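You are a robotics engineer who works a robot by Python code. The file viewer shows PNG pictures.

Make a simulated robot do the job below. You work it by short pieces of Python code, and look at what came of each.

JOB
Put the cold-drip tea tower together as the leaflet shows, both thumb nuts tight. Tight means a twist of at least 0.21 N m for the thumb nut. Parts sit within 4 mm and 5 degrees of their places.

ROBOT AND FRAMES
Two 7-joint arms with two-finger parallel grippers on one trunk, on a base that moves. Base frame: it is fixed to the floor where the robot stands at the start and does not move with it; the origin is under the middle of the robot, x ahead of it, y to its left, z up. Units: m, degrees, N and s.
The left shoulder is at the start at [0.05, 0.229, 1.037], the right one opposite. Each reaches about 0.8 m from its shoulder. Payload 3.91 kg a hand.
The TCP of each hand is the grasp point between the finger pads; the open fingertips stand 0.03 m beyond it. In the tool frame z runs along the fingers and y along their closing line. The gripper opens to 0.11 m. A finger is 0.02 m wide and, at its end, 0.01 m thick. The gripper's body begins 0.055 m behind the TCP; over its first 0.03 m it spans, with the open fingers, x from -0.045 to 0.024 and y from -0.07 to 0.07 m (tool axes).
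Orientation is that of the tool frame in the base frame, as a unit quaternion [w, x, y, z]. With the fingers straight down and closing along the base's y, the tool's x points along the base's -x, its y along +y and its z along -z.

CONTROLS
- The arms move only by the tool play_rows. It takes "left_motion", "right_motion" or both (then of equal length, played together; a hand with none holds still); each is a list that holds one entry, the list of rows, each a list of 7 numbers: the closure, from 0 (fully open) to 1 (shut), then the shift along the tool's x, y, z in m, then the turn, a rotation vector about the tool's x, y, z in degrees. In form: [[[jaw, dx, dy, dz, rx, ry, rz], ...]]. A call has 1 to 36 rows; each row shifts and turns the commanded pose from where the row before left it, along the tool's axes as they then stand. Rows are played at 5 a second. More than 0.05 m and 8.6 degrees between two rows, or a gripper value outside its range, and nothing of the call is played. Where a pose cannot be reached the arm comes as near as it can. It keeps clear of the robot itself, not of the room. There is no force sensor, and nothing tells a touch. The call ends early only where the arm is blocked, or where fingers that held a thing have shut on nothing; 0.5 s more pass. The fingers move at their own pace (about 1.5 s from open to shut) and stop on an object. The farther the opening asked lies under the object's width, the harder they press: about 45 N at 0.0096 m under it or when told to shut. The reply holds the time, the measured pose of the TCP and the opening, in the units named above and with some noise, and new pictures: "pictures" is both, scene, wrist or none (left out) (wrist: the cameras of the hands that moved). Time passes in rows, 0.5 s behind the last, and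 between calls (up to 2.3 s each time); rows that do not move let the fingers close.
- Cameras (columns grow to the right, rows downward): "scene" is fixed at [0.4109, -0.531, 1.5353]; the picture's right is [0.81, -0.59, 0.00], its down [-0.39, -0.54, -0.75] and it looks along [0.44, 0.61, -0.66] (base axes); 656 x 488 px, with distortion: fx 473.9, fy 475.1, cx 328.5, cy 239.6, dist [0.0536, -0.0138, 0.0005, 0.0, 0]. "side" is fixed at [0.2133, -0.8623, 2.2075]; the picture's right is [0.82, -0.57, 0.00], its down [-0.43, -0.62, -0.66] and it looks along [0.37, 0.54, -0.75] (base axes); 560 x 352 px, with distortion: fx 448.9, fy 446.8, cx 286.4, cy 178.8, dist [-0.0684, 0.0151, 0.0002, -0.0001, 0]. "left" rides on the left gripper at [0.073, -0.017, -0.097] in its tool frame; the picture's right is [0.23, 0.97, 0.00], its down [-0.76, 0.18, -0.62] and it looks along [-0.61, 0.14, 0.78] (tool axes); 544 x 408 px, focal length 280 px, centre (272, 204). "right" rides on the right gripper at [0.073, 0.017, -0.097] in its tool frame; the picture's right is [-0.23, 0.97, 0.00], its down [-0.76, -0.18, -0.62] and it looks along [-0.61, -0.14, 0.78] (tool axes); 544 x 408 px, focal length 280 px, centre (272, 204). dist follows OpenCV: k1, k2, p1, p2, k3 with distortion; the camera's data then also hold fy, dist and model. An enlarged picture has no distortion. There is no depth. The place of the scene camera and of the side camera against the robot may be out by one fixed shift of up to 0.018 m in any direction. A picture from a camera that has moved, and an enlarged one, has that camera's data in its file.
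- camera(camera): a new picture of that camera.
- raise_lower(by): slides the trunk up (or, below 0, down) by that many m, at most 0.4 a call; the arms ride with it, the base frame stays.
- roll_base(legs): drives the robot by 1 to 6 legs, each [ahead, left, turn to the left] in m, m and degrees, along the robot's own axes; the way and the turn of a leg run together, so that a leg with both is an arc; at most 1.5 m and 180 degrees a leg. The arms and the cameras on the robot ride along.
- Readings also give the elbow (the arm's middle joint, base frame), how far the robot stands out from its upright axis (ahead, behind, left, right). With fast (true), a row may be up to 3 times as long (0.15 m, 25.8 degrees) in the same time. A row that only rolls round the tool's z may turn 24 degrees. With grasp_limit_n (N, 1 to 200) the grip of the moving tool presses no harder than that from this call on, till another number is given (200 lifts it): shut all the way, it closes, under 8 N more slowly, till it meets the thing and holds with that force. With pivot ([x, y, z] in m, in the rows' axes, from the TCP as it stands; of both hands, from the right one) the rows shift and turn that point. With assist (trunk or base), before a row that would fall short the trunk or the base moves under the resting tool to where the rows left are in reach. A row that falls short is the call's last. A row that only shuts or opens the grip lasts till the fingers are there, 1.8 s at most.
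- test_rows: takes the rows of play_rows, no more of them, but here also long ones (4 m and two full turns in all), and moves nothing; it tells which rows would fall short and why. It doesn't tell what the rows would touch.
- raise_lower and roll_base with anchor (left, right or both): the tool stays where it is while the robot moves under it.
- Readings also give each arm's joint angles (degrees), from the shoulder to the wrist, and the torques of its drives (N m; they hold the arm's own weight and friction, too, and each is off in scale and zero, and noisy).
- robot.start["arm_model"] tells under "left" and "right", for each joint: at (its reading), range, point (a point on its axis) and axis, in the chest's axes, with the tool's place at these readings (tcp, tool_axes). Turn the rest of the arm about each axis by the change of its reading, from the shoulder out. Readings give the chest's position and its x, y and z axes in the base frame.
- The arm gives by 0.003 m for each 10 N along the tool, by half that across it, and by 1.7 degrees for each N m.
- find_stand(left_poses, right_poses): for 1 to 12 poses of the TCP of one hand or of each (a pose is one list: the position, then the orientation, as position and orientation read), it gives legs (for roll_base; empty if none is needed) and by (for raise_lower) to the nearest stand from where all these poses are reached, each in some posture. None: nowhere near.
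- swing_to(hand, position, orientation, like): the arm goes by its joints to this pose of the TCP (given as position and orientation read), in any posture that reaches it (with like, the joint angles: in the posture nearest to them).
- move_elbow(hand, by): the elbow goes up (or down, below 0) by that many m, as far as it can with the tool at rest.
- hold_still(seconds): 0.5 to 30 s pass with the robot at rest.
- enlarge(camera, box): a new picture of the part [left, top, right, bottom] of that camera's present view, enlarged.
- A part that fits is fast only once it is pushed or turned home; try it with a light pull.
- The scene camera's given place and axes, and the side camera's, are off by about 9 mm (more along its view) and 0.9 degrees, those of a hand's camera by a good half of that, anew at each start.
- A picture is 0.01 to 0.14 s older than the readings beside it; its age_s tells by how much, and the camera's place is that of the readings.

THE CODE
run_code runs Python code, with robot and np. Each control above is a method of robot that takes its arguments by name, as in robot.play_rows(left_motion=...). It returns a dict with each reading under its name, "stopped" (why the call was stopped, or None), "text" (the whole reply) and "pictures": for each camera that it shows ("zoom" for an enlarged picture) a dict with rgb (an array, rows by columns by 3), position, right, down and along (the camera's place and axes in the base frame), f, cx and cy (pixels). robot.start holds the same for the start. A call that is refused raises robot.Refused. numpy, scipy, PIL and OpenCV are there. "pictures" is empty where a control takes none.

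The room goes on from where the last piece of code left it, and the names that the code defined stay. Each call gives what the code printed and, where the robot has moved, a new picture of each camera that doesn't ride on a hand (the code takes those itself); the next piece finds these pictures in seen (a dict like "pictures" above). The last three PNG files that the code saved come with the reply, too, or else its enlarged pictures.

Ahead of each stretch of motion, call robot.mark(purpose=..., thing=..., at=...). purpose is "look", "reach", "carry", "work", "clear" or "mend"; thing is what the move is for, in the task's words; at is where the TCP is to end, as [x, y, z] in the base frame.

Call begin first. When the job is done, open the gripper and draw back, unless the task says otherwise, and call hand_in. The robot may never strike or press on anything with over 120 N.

Request:
begin()

```text
The code runs in /workdir/runs/start0.
time: 0.0
left_position: [0.4903, 0.2292, 1.089]
left_orientation: [0.0, 0.0, 1.0, 0.0]
left_finger_gap: 0.11
left_joint angles: [114.5, 37.6, -83.1, 77.0, 105.3, -115.2, 44.0]
left_joint torques: [12.53, -1.48, 5.49, 0.31, -0.35, 0.14, -0.31]
left_elbow: [0.2852, 0.4038, 1.1447]
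right_position: [0.3353, -0.1063, 1.0906]
right_orientation: [0.0, 0.0, 1.0, 0.0]
right_finger_gap: 0.11
right_joint angles: [111.0, 30.8, -66.6, 107.1, -60.0, 115.2, -93.0]
right_joint torques: [10.36, -0.62, 4.72, -2.76, 0.03, -0.02, -0.08]
right_elbow: [0.3038, -0.3725, 1.1438]
trunk travel left (down, up): [-0.257, 0.246]
robot x, y, heading: [0.0044, -0.0018, -0.1]
stands out: [0.539, 0.295, 0.468, 0.439]
chest position: [-0.0007, 0.0, 1.0374]
chest axes: [[1.0, 0.0, 0.0], [0.0, 1.0, 0.0], [0.0, 0.0, 1.0]]
at 0 s; pictures: scene, side
```

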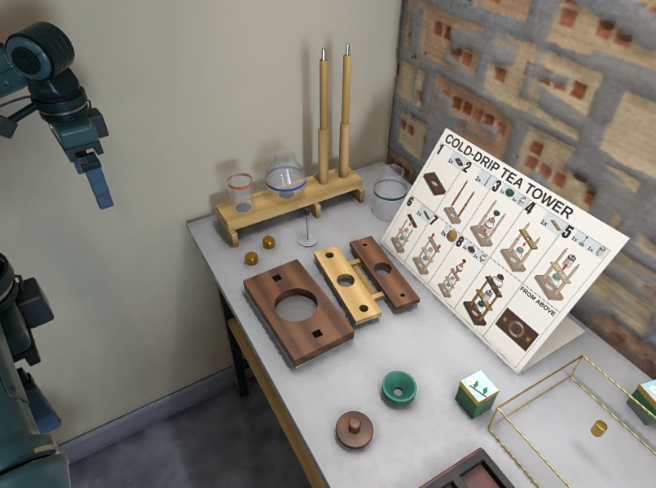

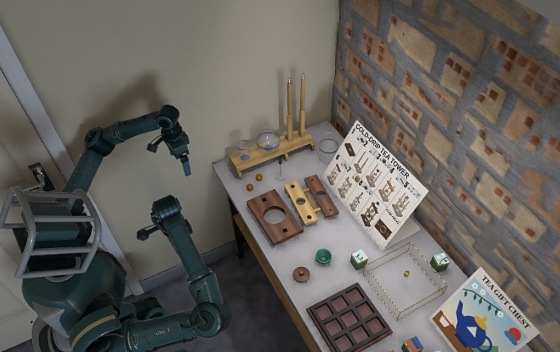

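```python
from PIL import Image
import cv2, json
def save(p,name,scale=1):
    im=Image.fromarray(np.asarray(p['rgb']).astype(np.uint8))
    if scale!=1: im=im.resize((int(im.width*scale),int(im.height*scale)),Image.LANCZOS)
    im.save(name)
print({k:(v if k!='pictures' else list(v)) for k,v in robot.start.items() if k!='text'})
r=robot.enlarge(camera='scene',box=[375,120,635,380])
print(r['text']); z=r['pictures']['zoom']; print({k:v for k,v in z.items() if k!='rgb'}, z['rgb'].shape)
save(z,'leaf.png')
r=robot.enlarge(camera='scene',box=[200,30,430,260]); save(r['pictures']['zoom'],'rack.png')
r=robot.enlarge(camera='scene',box=[220,220,450,460]); save(r['pictures']['zoom'],'parts.png')
```

```text
{'stopped': None, 'time': 0.0, 'left_position': [0.4903, 0.2292, 1.089], 'left_orientation': [0.0, 0.0, 1.0, 0.0], 'left_finger_gap': 0.11, 'left_joint angles': [114.5, 37.6, -83.1, 77.0, 105.3, -115.2, 44.0], 'left_joint torques': [12.53, -1.48, 5.49, 0.31, -0.35, 0.14, -0.31], 'left_elbow': [0.2852, 0.4038, 1.1447], 'right_position': [0.3353, -0.1063, 1.0906], 'right_orientation': [0.0, 0.0, 1.0, 0.0], 'right_finger_gap': 0.11, 'right_joint angles': [111.0, 30.8, -66.6, 107.1, -60.0, 115.2, -93.0], 'right_joint torques': [10.36, -0.62, 4.72, -2.76, 0.03, -0.02, -0.08], 'right_elbow': [0.3038, -0.3725, 1.1438], 'trunk travel left (down, up)': [-0.257, 0.246], 'robot x, y, heading': [0.0044, -0.0018, -0.1], 'stands out': [0.539, 0.295, 0.468, 0.439], 'chest position': [-0.0007, 0.0, 1.0374], 'chest axes': [[1.0, 0.0, 0.0], [0.0, 1.0, 0.0], [0.0, 0.0, 1.0]], 'pictures': ['scene', 'right', 'left', 'side'], 'arm_model': {'left': {'at': [114.48, 37.59, -83.08, 77.0, 105.3, -115.17, 44.05], 'range': [[-66.0, 170.0], [-23.0, 147.0], [-147.0, 147.0], [2.0, 144.0], [-164.0, 164.0],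 [-115.0, 115.0], [-172.0, 172.0]], 'point': [[0.05, 0.1646, 0.0], [0.05, 0.229, 0.0], [0.1171, 0.2857, 0.0305], [0.2836, 0.4024, 0.109], [0.3578, 0.3574, 0.1546], [0.4905, 0.229, 0.2414], [0.4905, 0.229, 0.1864]], 'axis': [[0.0, -1.0, 0.0], [-0.4144, 0.0, 0.9101], [-0.7212, -0.6099, -0.3284], [0.4783, -0.0955, -0.873], [-0.6505, 0.6293, -0.4252], [-0.6953, -0.7187, 0.0], [0.0001, 0.0, 1.0]], 'slides': [False, False, False, False, False, False, False], 'tcp': [0.4905, 0.229, 0.0514], 'tool_axes': [[-1.0, 0.0001, 0.0001], [0.0001, 1.0, 0.0], [-0.0001, 0.0, -1.0]]}, 'right': {'at': [111.05, 30.82, -66.63, 107.08, -59.98, 115.16, -93.04], 'range': [[-66.0, 170.0], [-23.0, 147.0], [-147.0, 147.0], [2.0, 144.0], [-164.0, 164.0], [-115.0, 115.0], [-172.0, 172.0]], 'point': [[0.05, -0.1646, 0.0], [0.05, -0.229, 0.0], [0.1245, -0.2766, 0.0287], [0.3044, -0.372, 0.1064], [0.3261, -0.2904, 0.1562], [0.3358, -0.106, 0.2429], [0.3358, -0.106, 0.1879]], 'axis': [[0.0, -1.0, 0.0], [0.3592, 0.0, -0.9333], [0.8015, -0.5123, 0.3085], [-0.5194, -0.3407, 0.7837], [0.0479, 0.904, 0.4248], [-0.9986, 0.0531, -0.0004], [0.0004, -0.0005, -1.0]], 'slides': [False, False, False, False, False, False, False], 'tcp': [0.3359, -0.1061, 0.0529], 'tool_axes': [[-1.0, 0.0001, -0.0004], [0.0001, 1.0, -0.0005], [0.0004, -0.0005, -1.0]]}}}
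1.89 times; it has an f, cx and cy of its own
{'position': array([ 0.4109, -0.531 ,  1.5353]), 'right': array([ 0.8085, -0.5886,  0.    ]), 'down': array([-0.3901, -0.5359, -0.7487]), 'along': array([ 0.4407,  0.6053, -0.6629]), 'f': 897.2, 'cx': 34.1, 'cy': 225.0, 'age_s': 0.024} (489, 656, 3)
at 0 s; pictures: leaf.png, rack.png, parts.png
```

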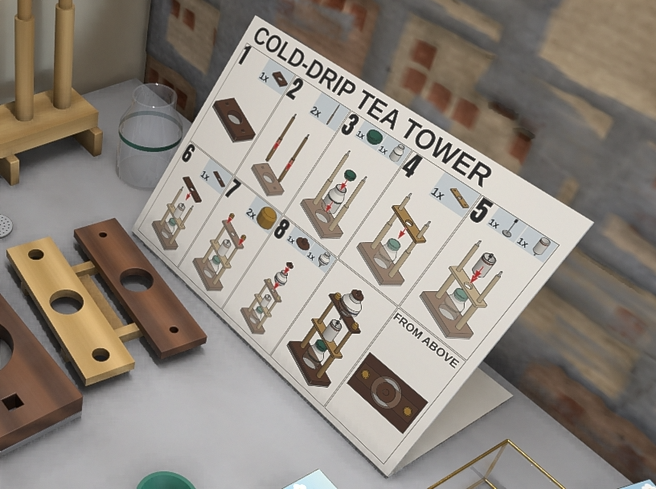

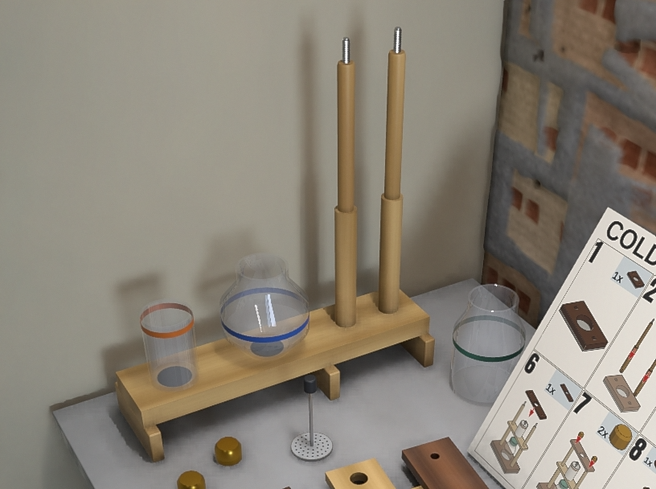

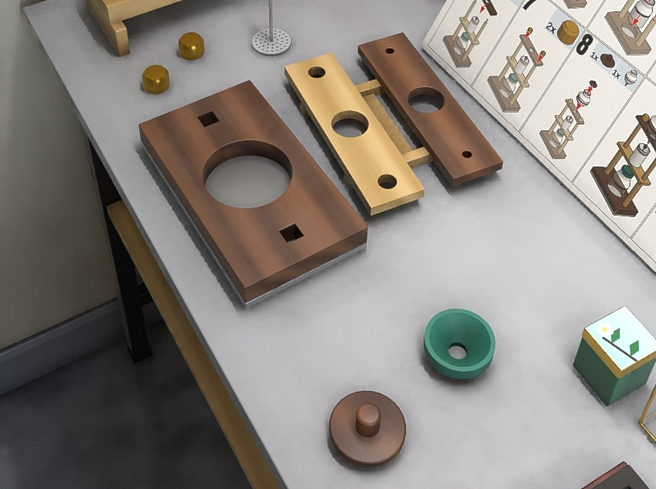

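```python
def zoom(cam,box):
    return robot.enlarge(camera=cam,box=[int(b) for b in box])['pictures']['zoom']
def zc(cam,c,w):
    return zoom(cam,[c[0]-w/2,c[1]-w*0.372,c[0]+w/2,c[1]+w*0.372])
a=zc('scene',(457,185),108); b=zc('scene',(510,232),108); c=zc('scene',(560,265),108)
save(a,'a.png',1.5);save(b,'b.png',1.5);save(c,'c.png',1.5)
```

```text
at 0 s; pictures: a.png, b.png, c.png
```

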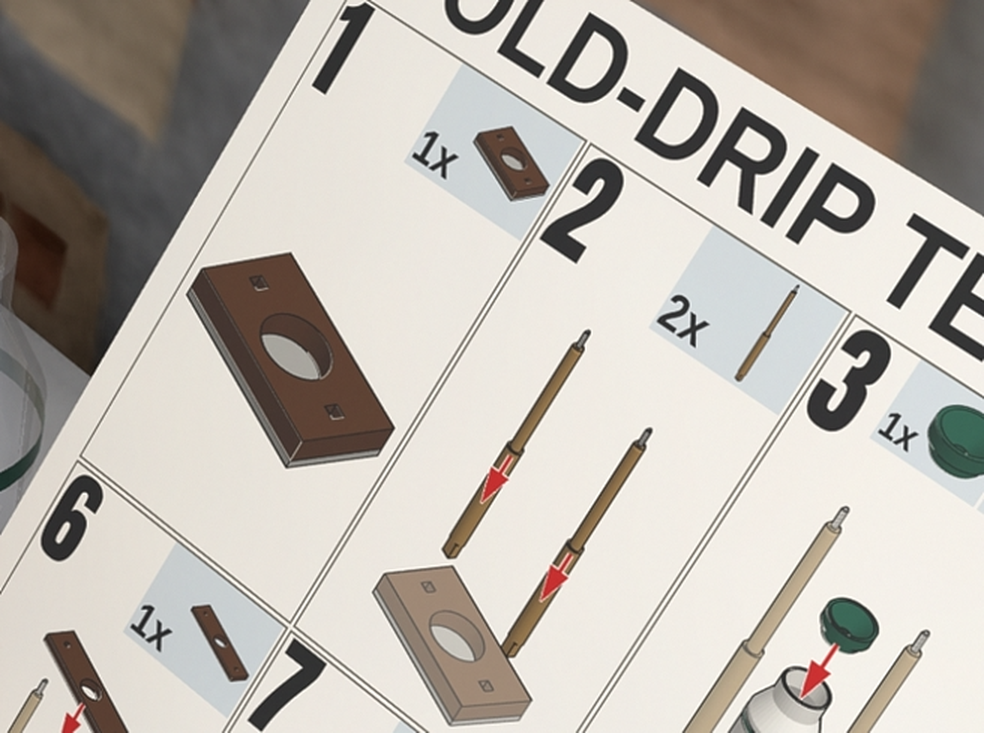

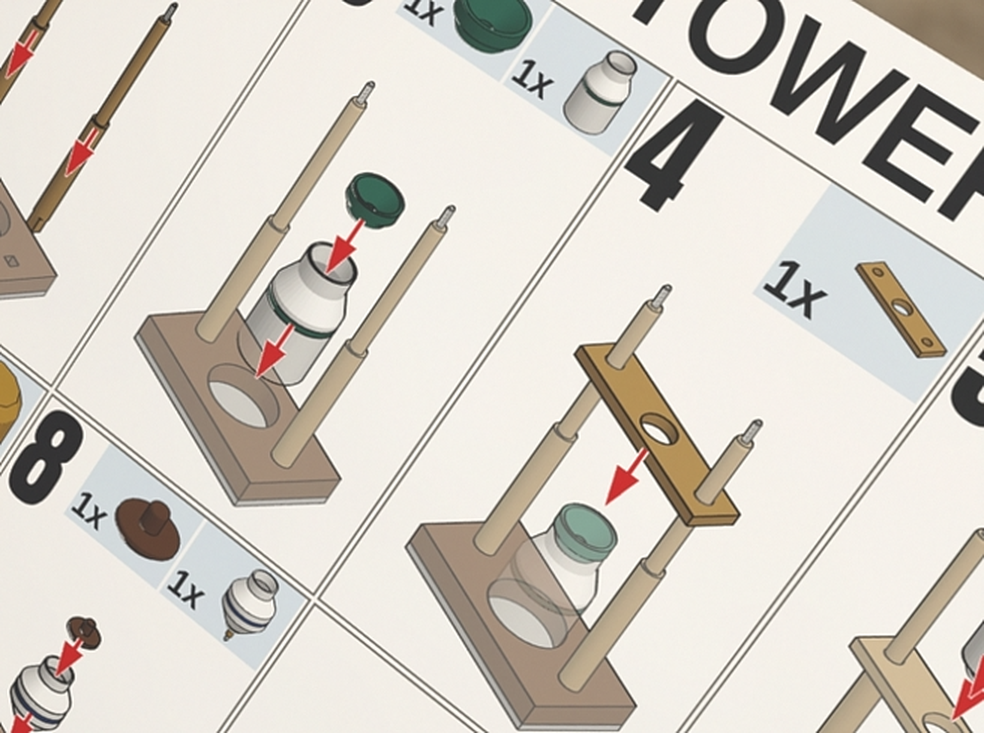

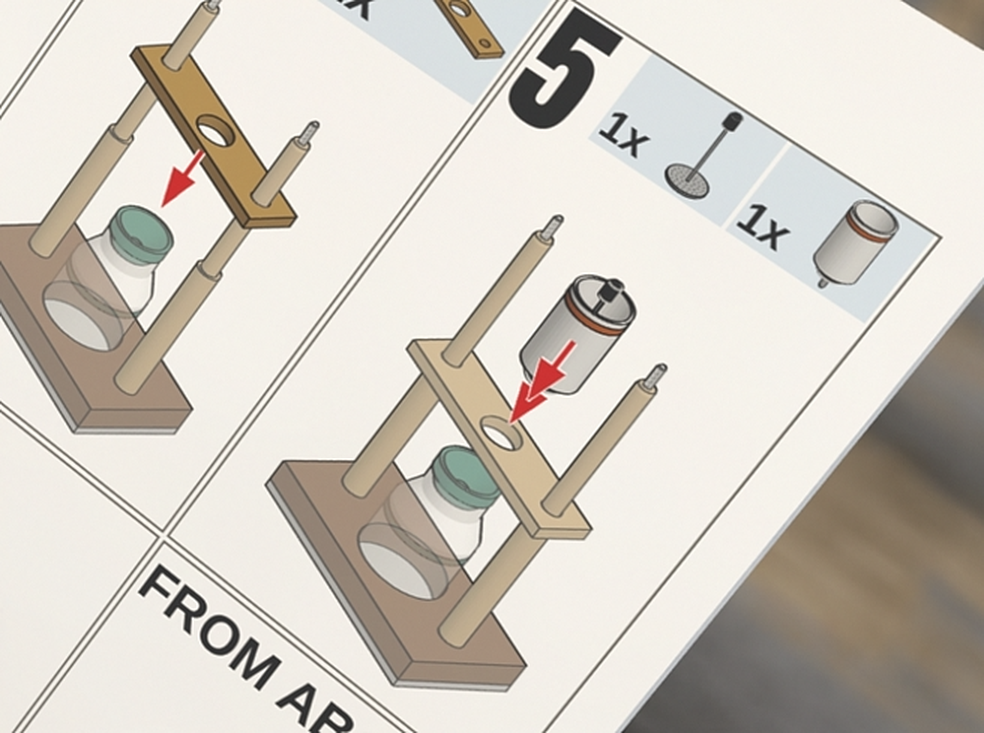

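```python
a=zc('scene',(422,240),108); b=zc('scene',(465,275),108); c=zc('scene',(503,315),108)
save(a,'a.png',1.5);save(b,'b.png',1.5);save(c,'c.png',1.5)
```

```text
at 0 s; pictures: a.png, b.png, c.png
```

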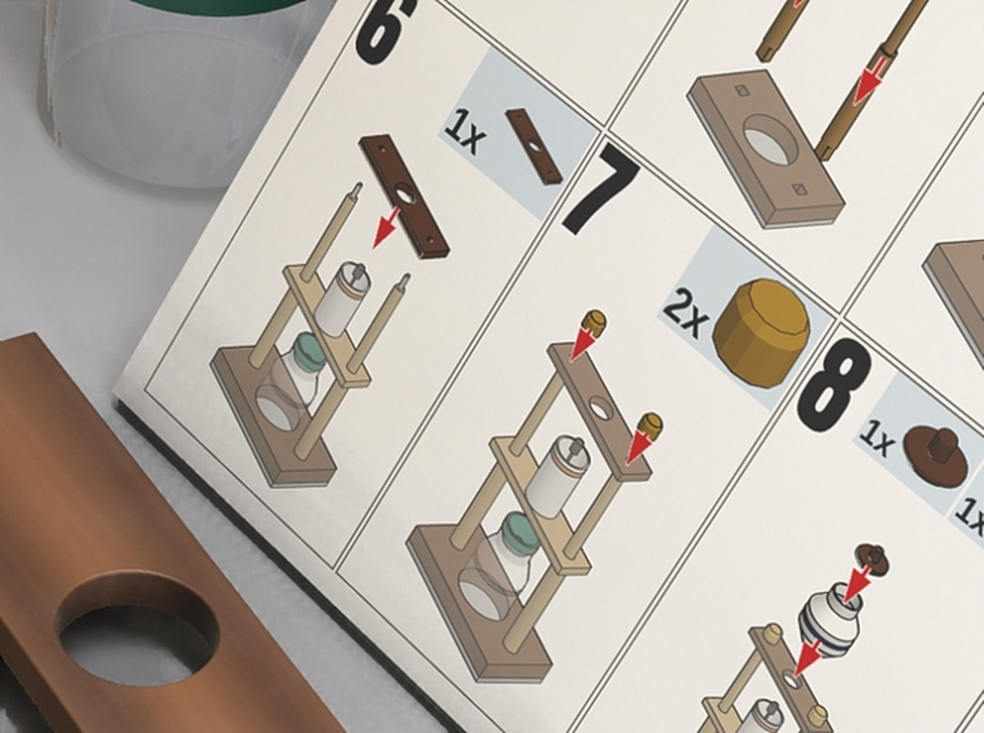

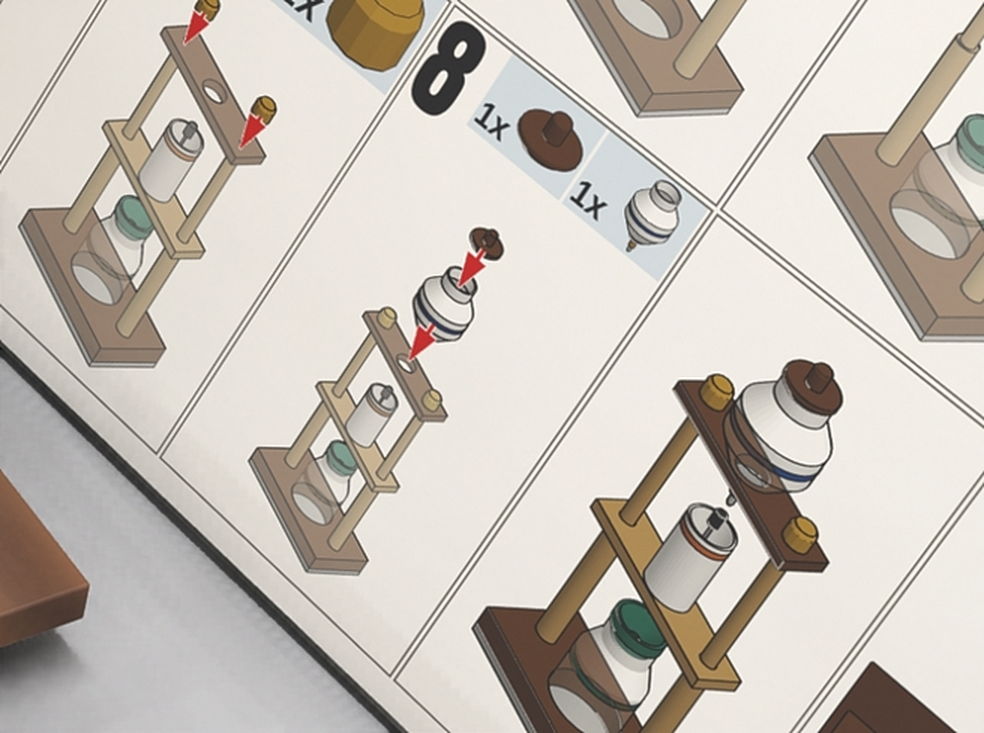

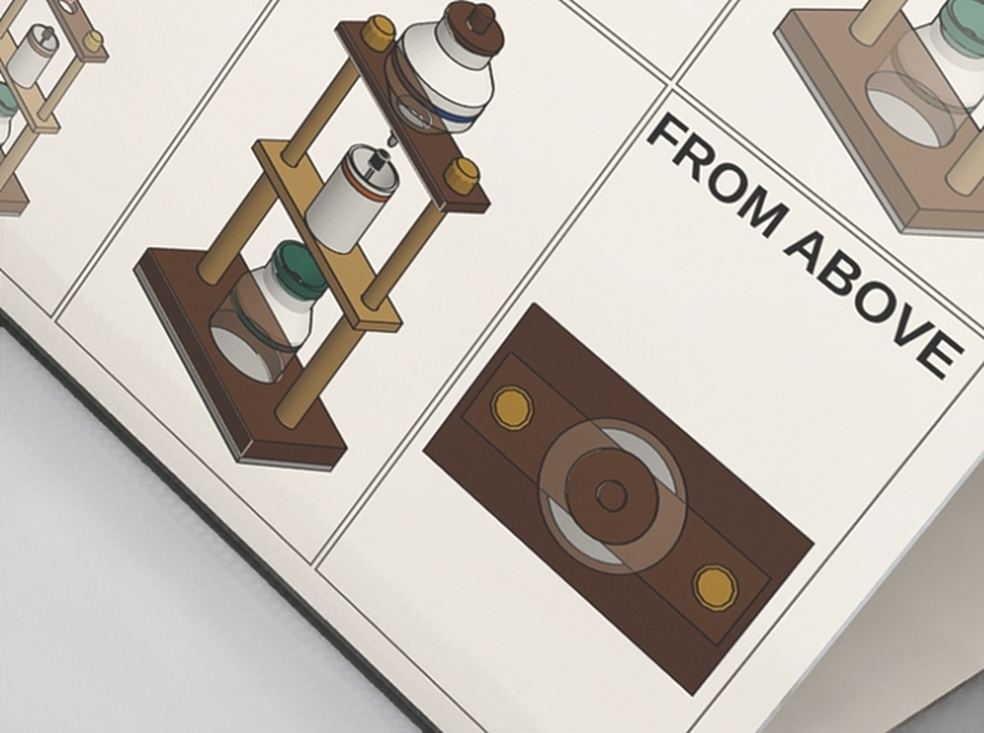

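```python
for c in ['left','right']:
    p=robot.camera(camera=c)['pictures'][c]
    print({k:v for k,v in p.items() if k!='rgb'})
    save(p,c+'.png',1.5)
for c in ['scene','side']:
    p=robot.start['pictures'][c]
    print({k:v for k,v in p.items() if k!='rgb'})
save(zoom('side',[200,60,380,300]),'s.png',1.5)
```

```text
{'position': array([0.4175, 0.211 , 1.1857]), 'right': array([-0.2265,  0.974 ,  0.001 ]), 'down': array([0.7612, 0.1764, 0.6242]), 'along': array([ 0.6077,  0.1421, -0.7813]), 'f': 279.7, 'cx': 272.0, 'cy': 204.0, 'age_s': 0.044}
{'position': array([ 0.2632, -0.0884,  1.1873]), 'right': array([ 0.2257,  0.9742, -0.    ]), 'down': array([ 0.7619, -0.1764,  0.6233]), 'along': array([ 0.6072, -0.1406, -0.782 ]), 'f': 279.7, 'cx': 272.0, 'cy': 204.0, 'age_s': 0.044}
{'position': array([ 0.4109, -0.531 ,  1.5353]), 'right': array([ 0.8085, -0.5886,  0.    ]), 'down': array([-0.3901, -0.5359, -0.7487]), 'along': array([ 0.4407,  0.6053, -0.6629]), 'f': 473.9, 'cx': 328.5, 'cy': 239.6, 'fy': 475.1, 'dist': array([ 0.0536, -0.0138,  0.0005,  0.    ,  0.    ]), 'model': 'radial', 'age_s': 0.024}
{'position': array([ 0.2133, -0.8623,  2.2075]), 'right': array([ 0.8247, -0.5656,  0.    ]), 'down': array([-0.4269, -0.6224, -0.6561]), 'along': array([ 0.3711,  0.541 , -0.7547]), 'f': 448.9, 'cx': 286.4, 'cy': 178.8, 'fy': 446.8, 'dist': array([-0.0684,  0.0151,  0.0002, -0.0001,  0.    ]), 'model': 'radial', 'age_s': 0.025}
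at 0 s; pictures: left.png, right.png, s.png
```

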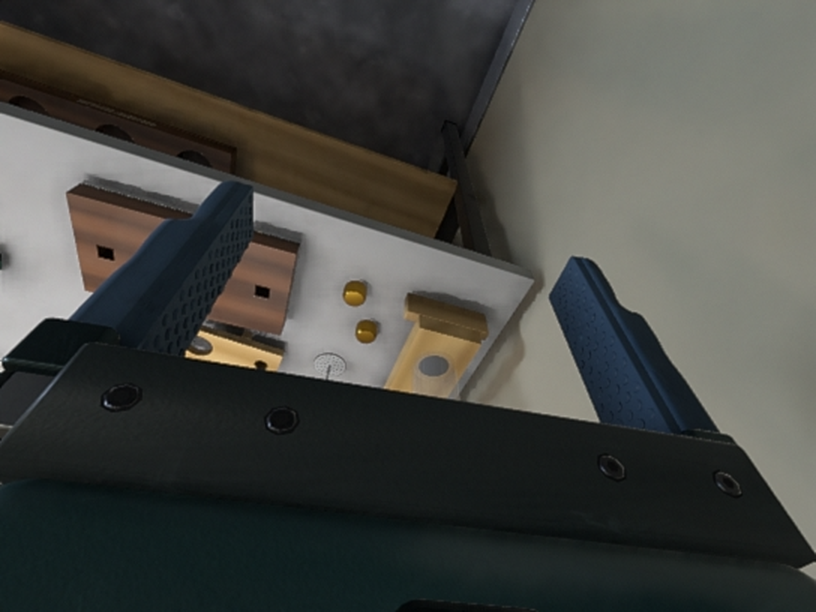

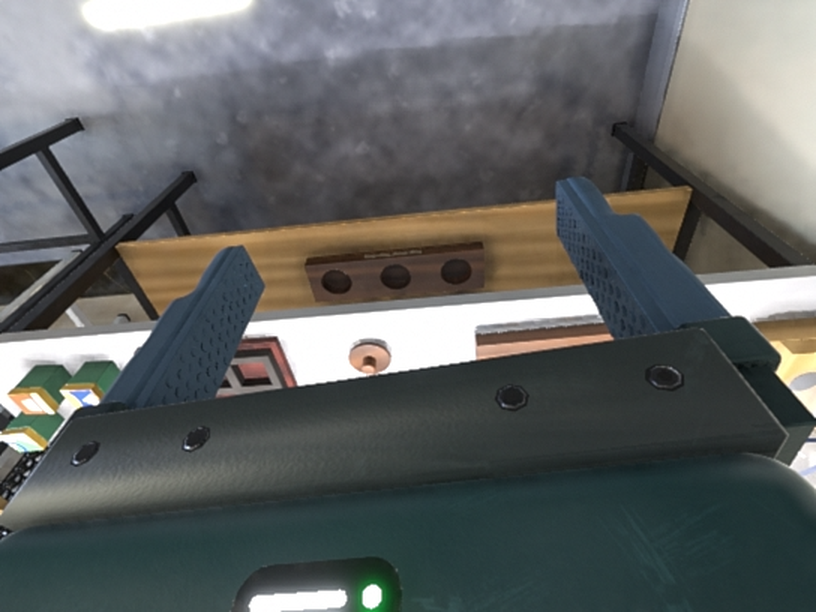

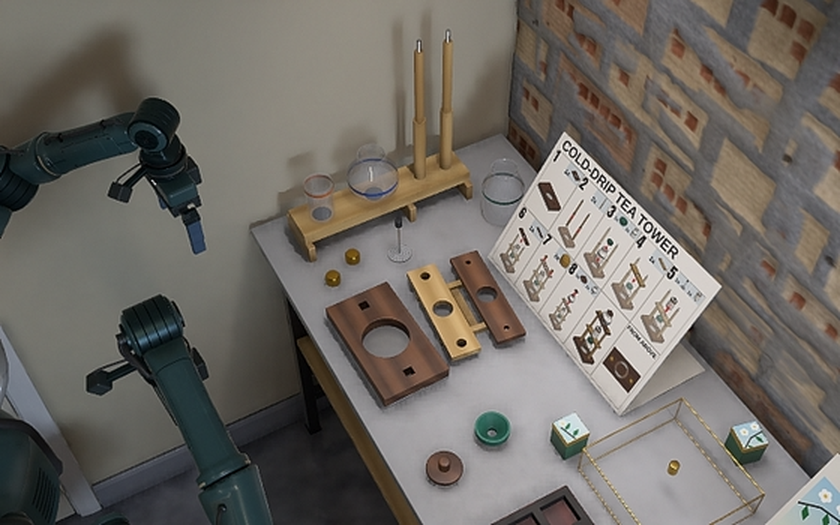

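```python
P={}
P['s_base']=zc('scene',(298,312),150)
P['s_plates']=zc('scene',(368,282),130)
P['s_rack']=zc('scene',(272,205),150)
for k in ['s_base','s_plates','s_rack']:
    save(P[k],k+'.png',1.5); print(k,P[k]['f'],P[k]['cx'],P[k]['cy'],P[k]['rgb'].shape)
```

```text
s_base 2077.2 461.1 -68.5 (489, 656, 3)
s_plates 2395.4 128.9 33.7 (489, 656, 3)
s_rack 2079.4 574.6 397.6 (489, 656, 3)
at 0 s; pictures: s_base.png, s_plates.png, s_rack.png
```

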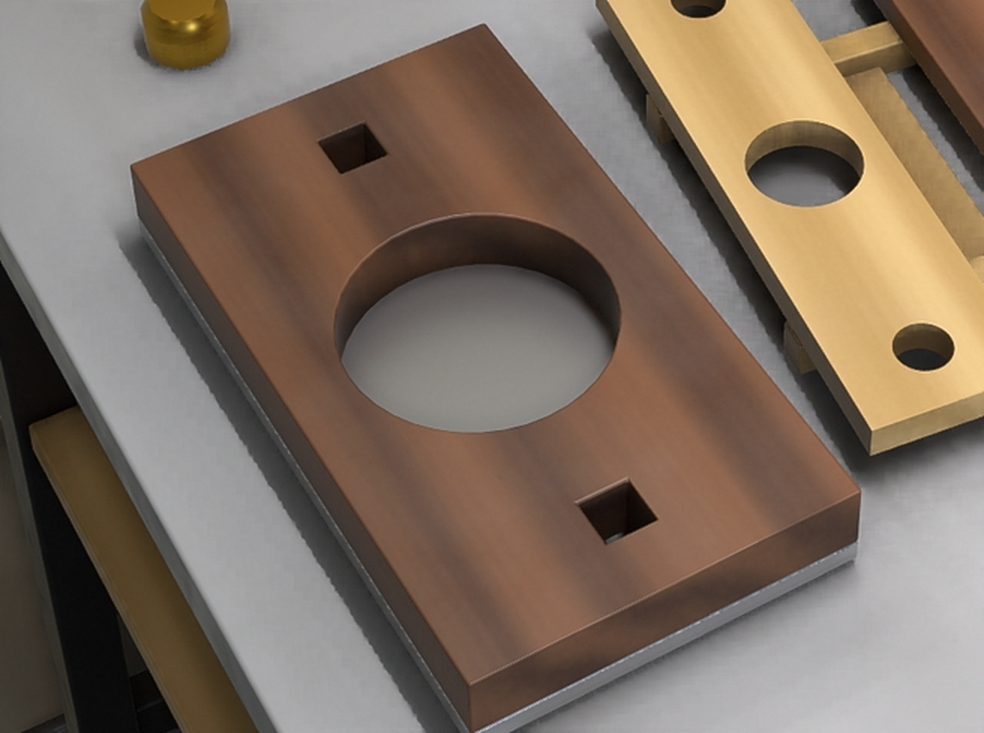

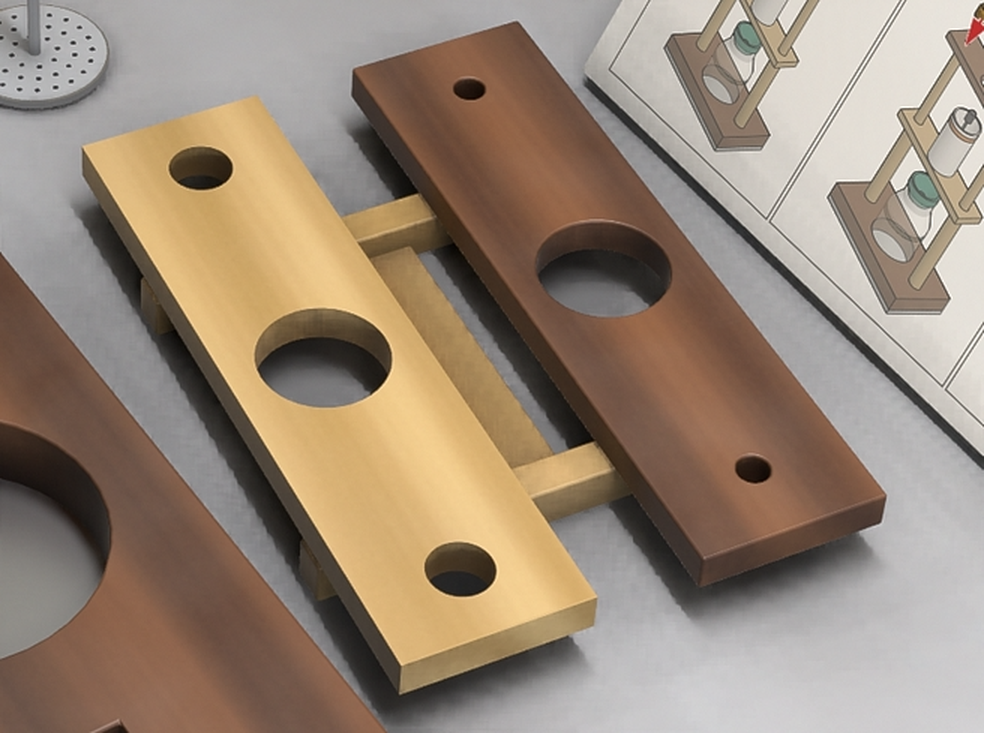

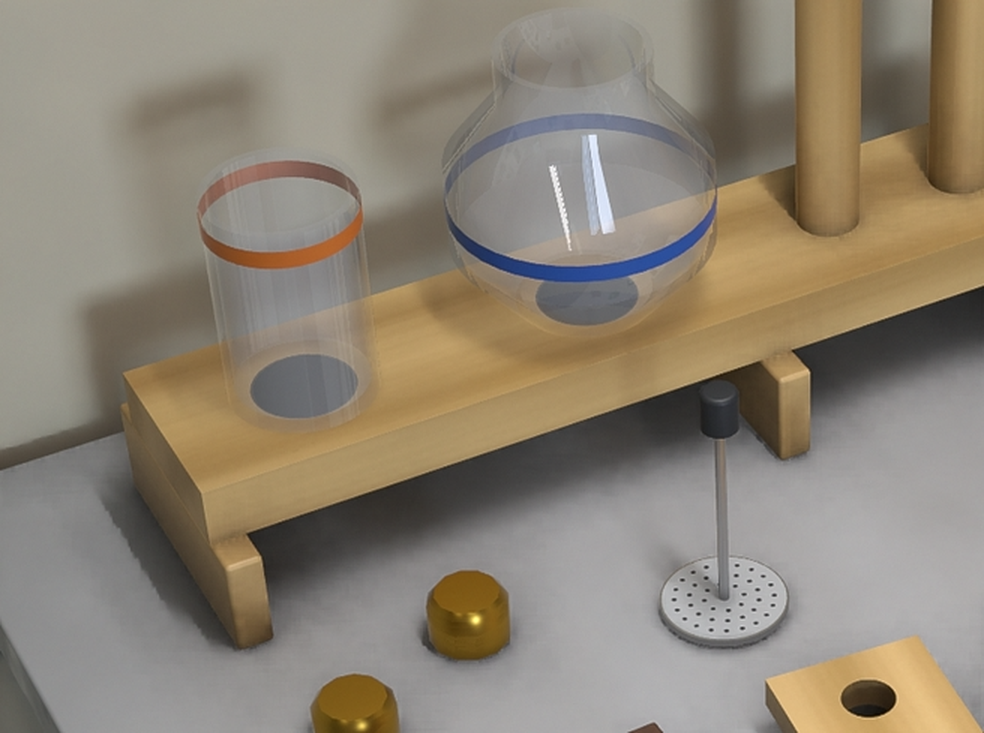

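```python
P['s_rack2']=zc('scene',(358,185),130)
P['s_ptop']=zc('scene',(335,75),108)
P['s_fun']=zc('scene',(378,408),125)
for k in ['s_rack2','s_ptop','s_fun']:
    save(P[k],k+'.png',1.5); print(k,P[k]['f'],P[k]['cx'],P[k]['cy'],P[k]['rgb'].shape)
```

```text
s_rack2 2395.4 179.3 521.4 (489, 656, 3)
s_ptop 2890.3 288.6 1241.8 (489, 656, 3)
s_fun 2502.6 70.9 -631.9 (489, 656, 3)
at 0 s; pictures: s_rack2.png, s_ptop.png, s_fun.png
```

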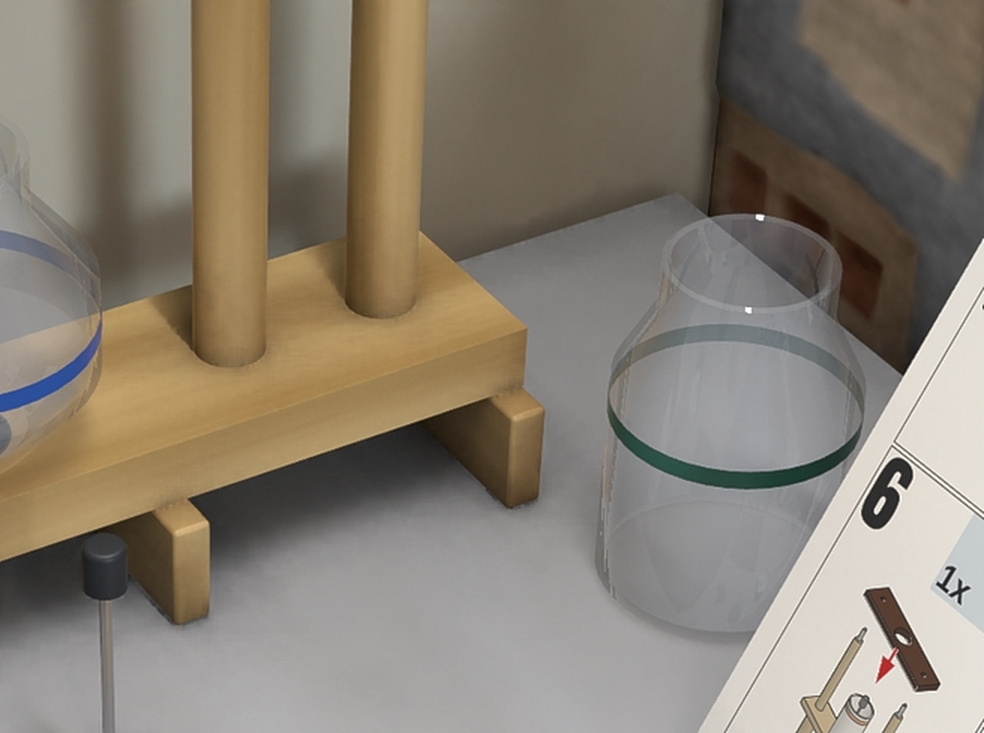

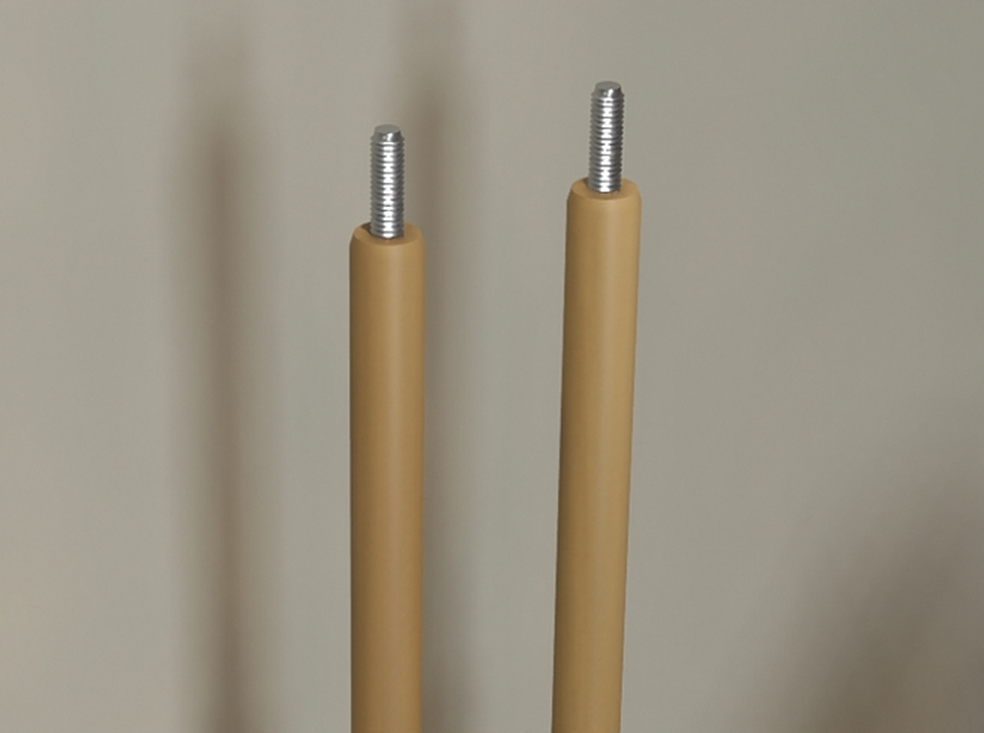

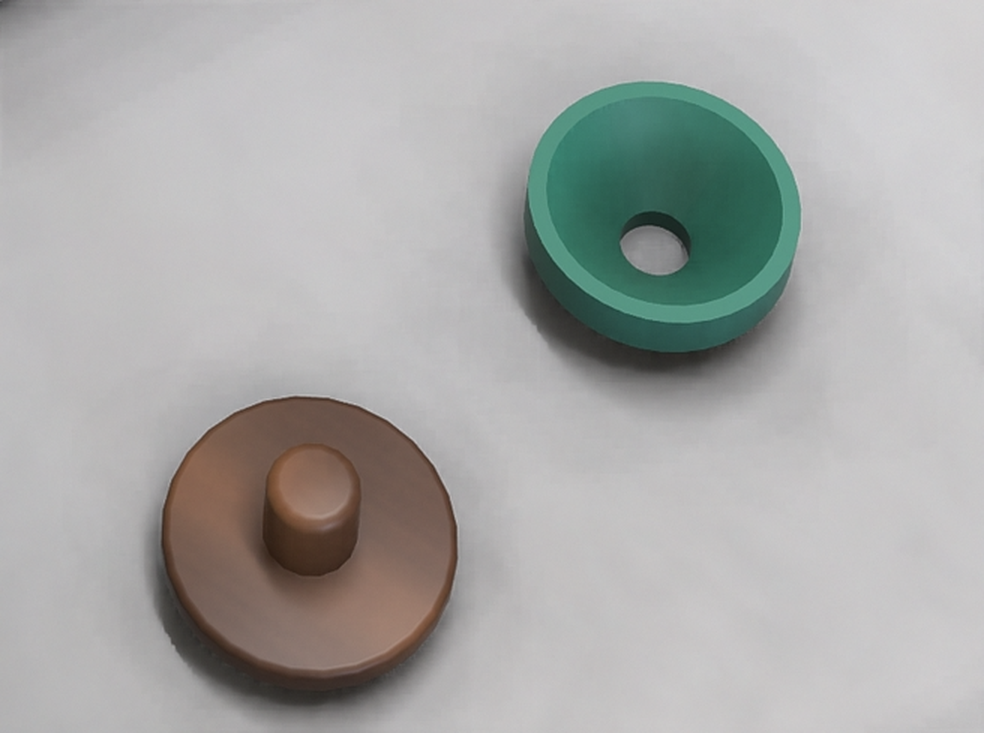

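```python
P['d_base']=zoom('side',[240,168,345,250])
P['d_rack']=zoom('side',[222,120,345,195])
P['l_0']=zoom('left',[30,100,370,280])
for k in ['d_base','d_rack','l_0']:
    save(P[k],k+'.png',1.5 if k[0]=='s' else 2); print(k,P[k]['f'],P[k]['cx'],P[k]['cy'],P[k]['rgb'].shape)
```

```text
d_base 1902.4 254.0 45.9 (350, 560, 3)
d_rack 2038.4 293.1 272.4 (350, 560, 3)
l_0 447.5 387.2 226.4 (408, 544, 3)
at 0 s; pictures: d_base.png, d_rack.png, l_0.png
```

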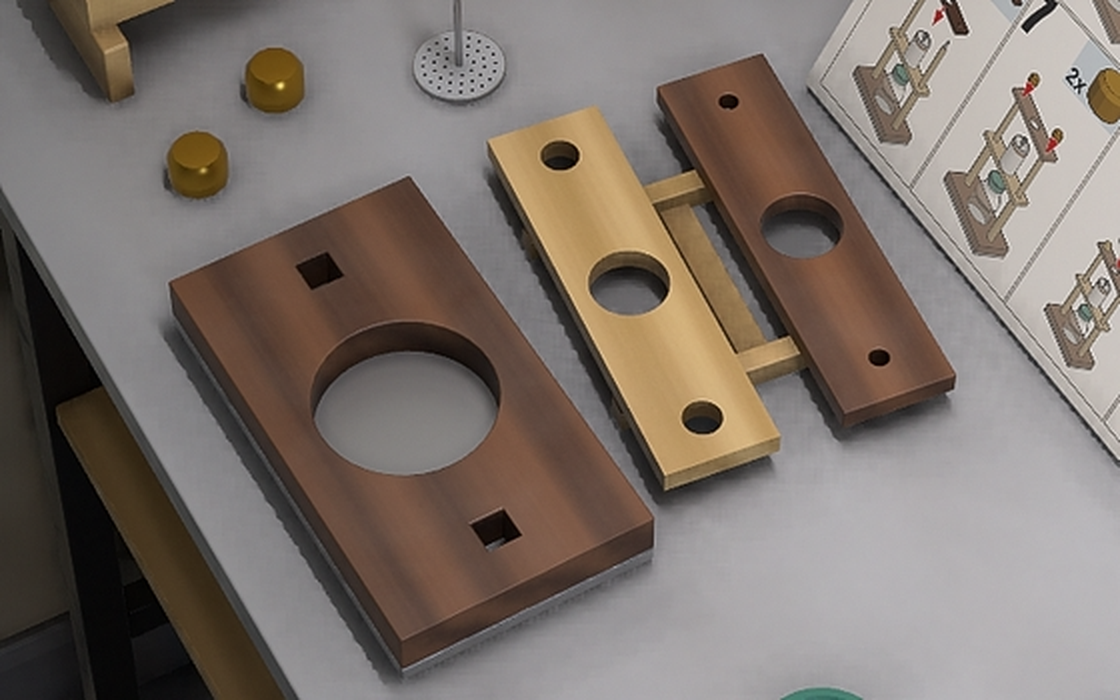

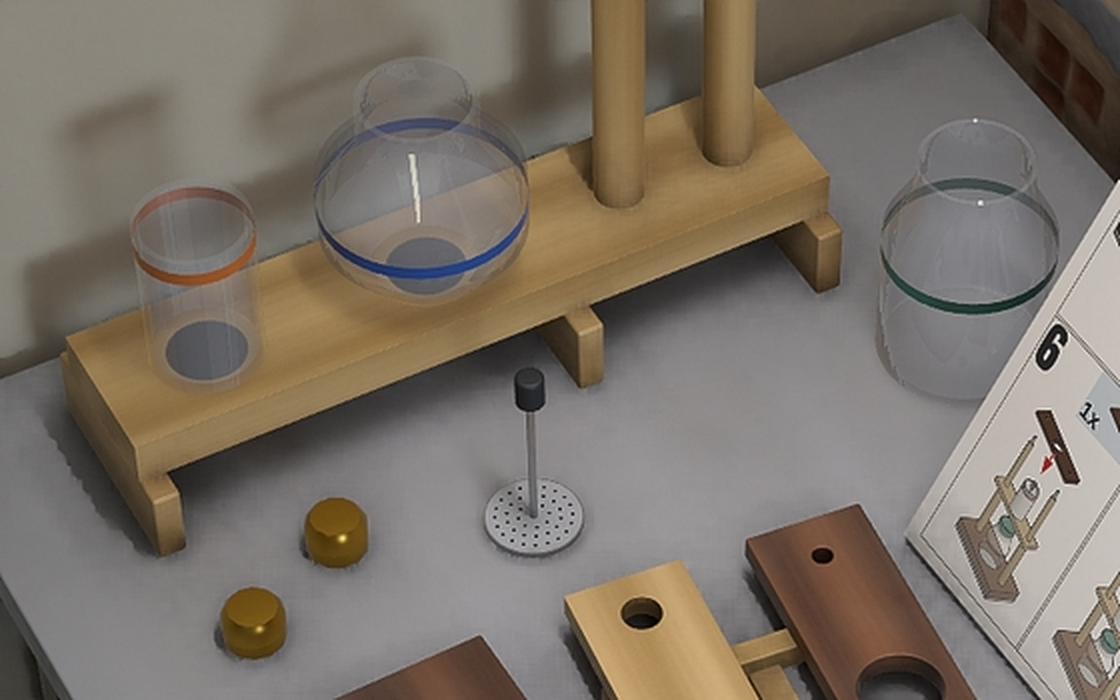

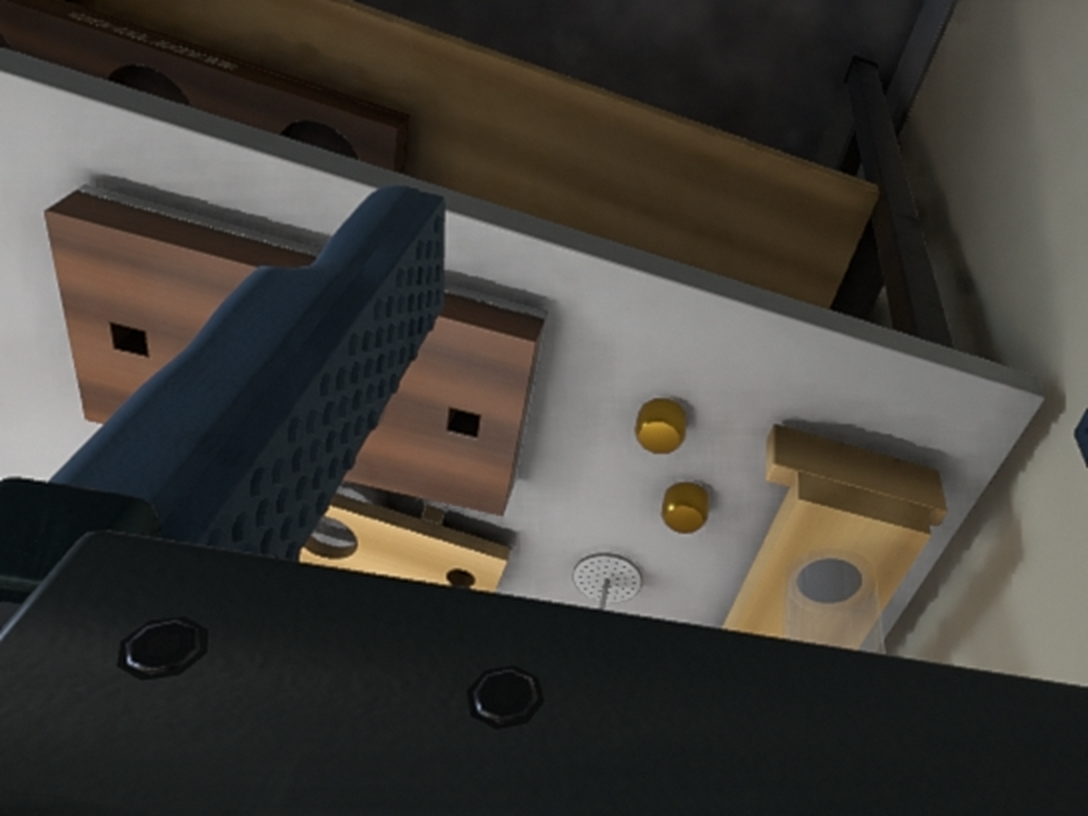

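```python
P['s_grip']=zc('scene',(88,165),140)
P['d_grip']=zoom('side',[130,120,224,180])
P['d_ptop']=zoom('side',[240,65,360,145])
for k in ['s_grip','d_grip','d_ptop']:
    save(P[k],k+'.png',1.5 if k[0]=='s' else 2); print(k,P[k]['f'],P[k]['cx'],P[k]['cy'],P[k]['rgb'].shape)
```

```text
s_grip 2230.4 1441.7 593.3 (489, 656, 3)
d_grip 2583.7 914.0 343.0 (350, 560, 3)
d_ptop 1938.4 220.7 496.7 (350, 560, 3)
at 0 s; pictures: s_grip.png, d_grip.png, d_ptop.png
```

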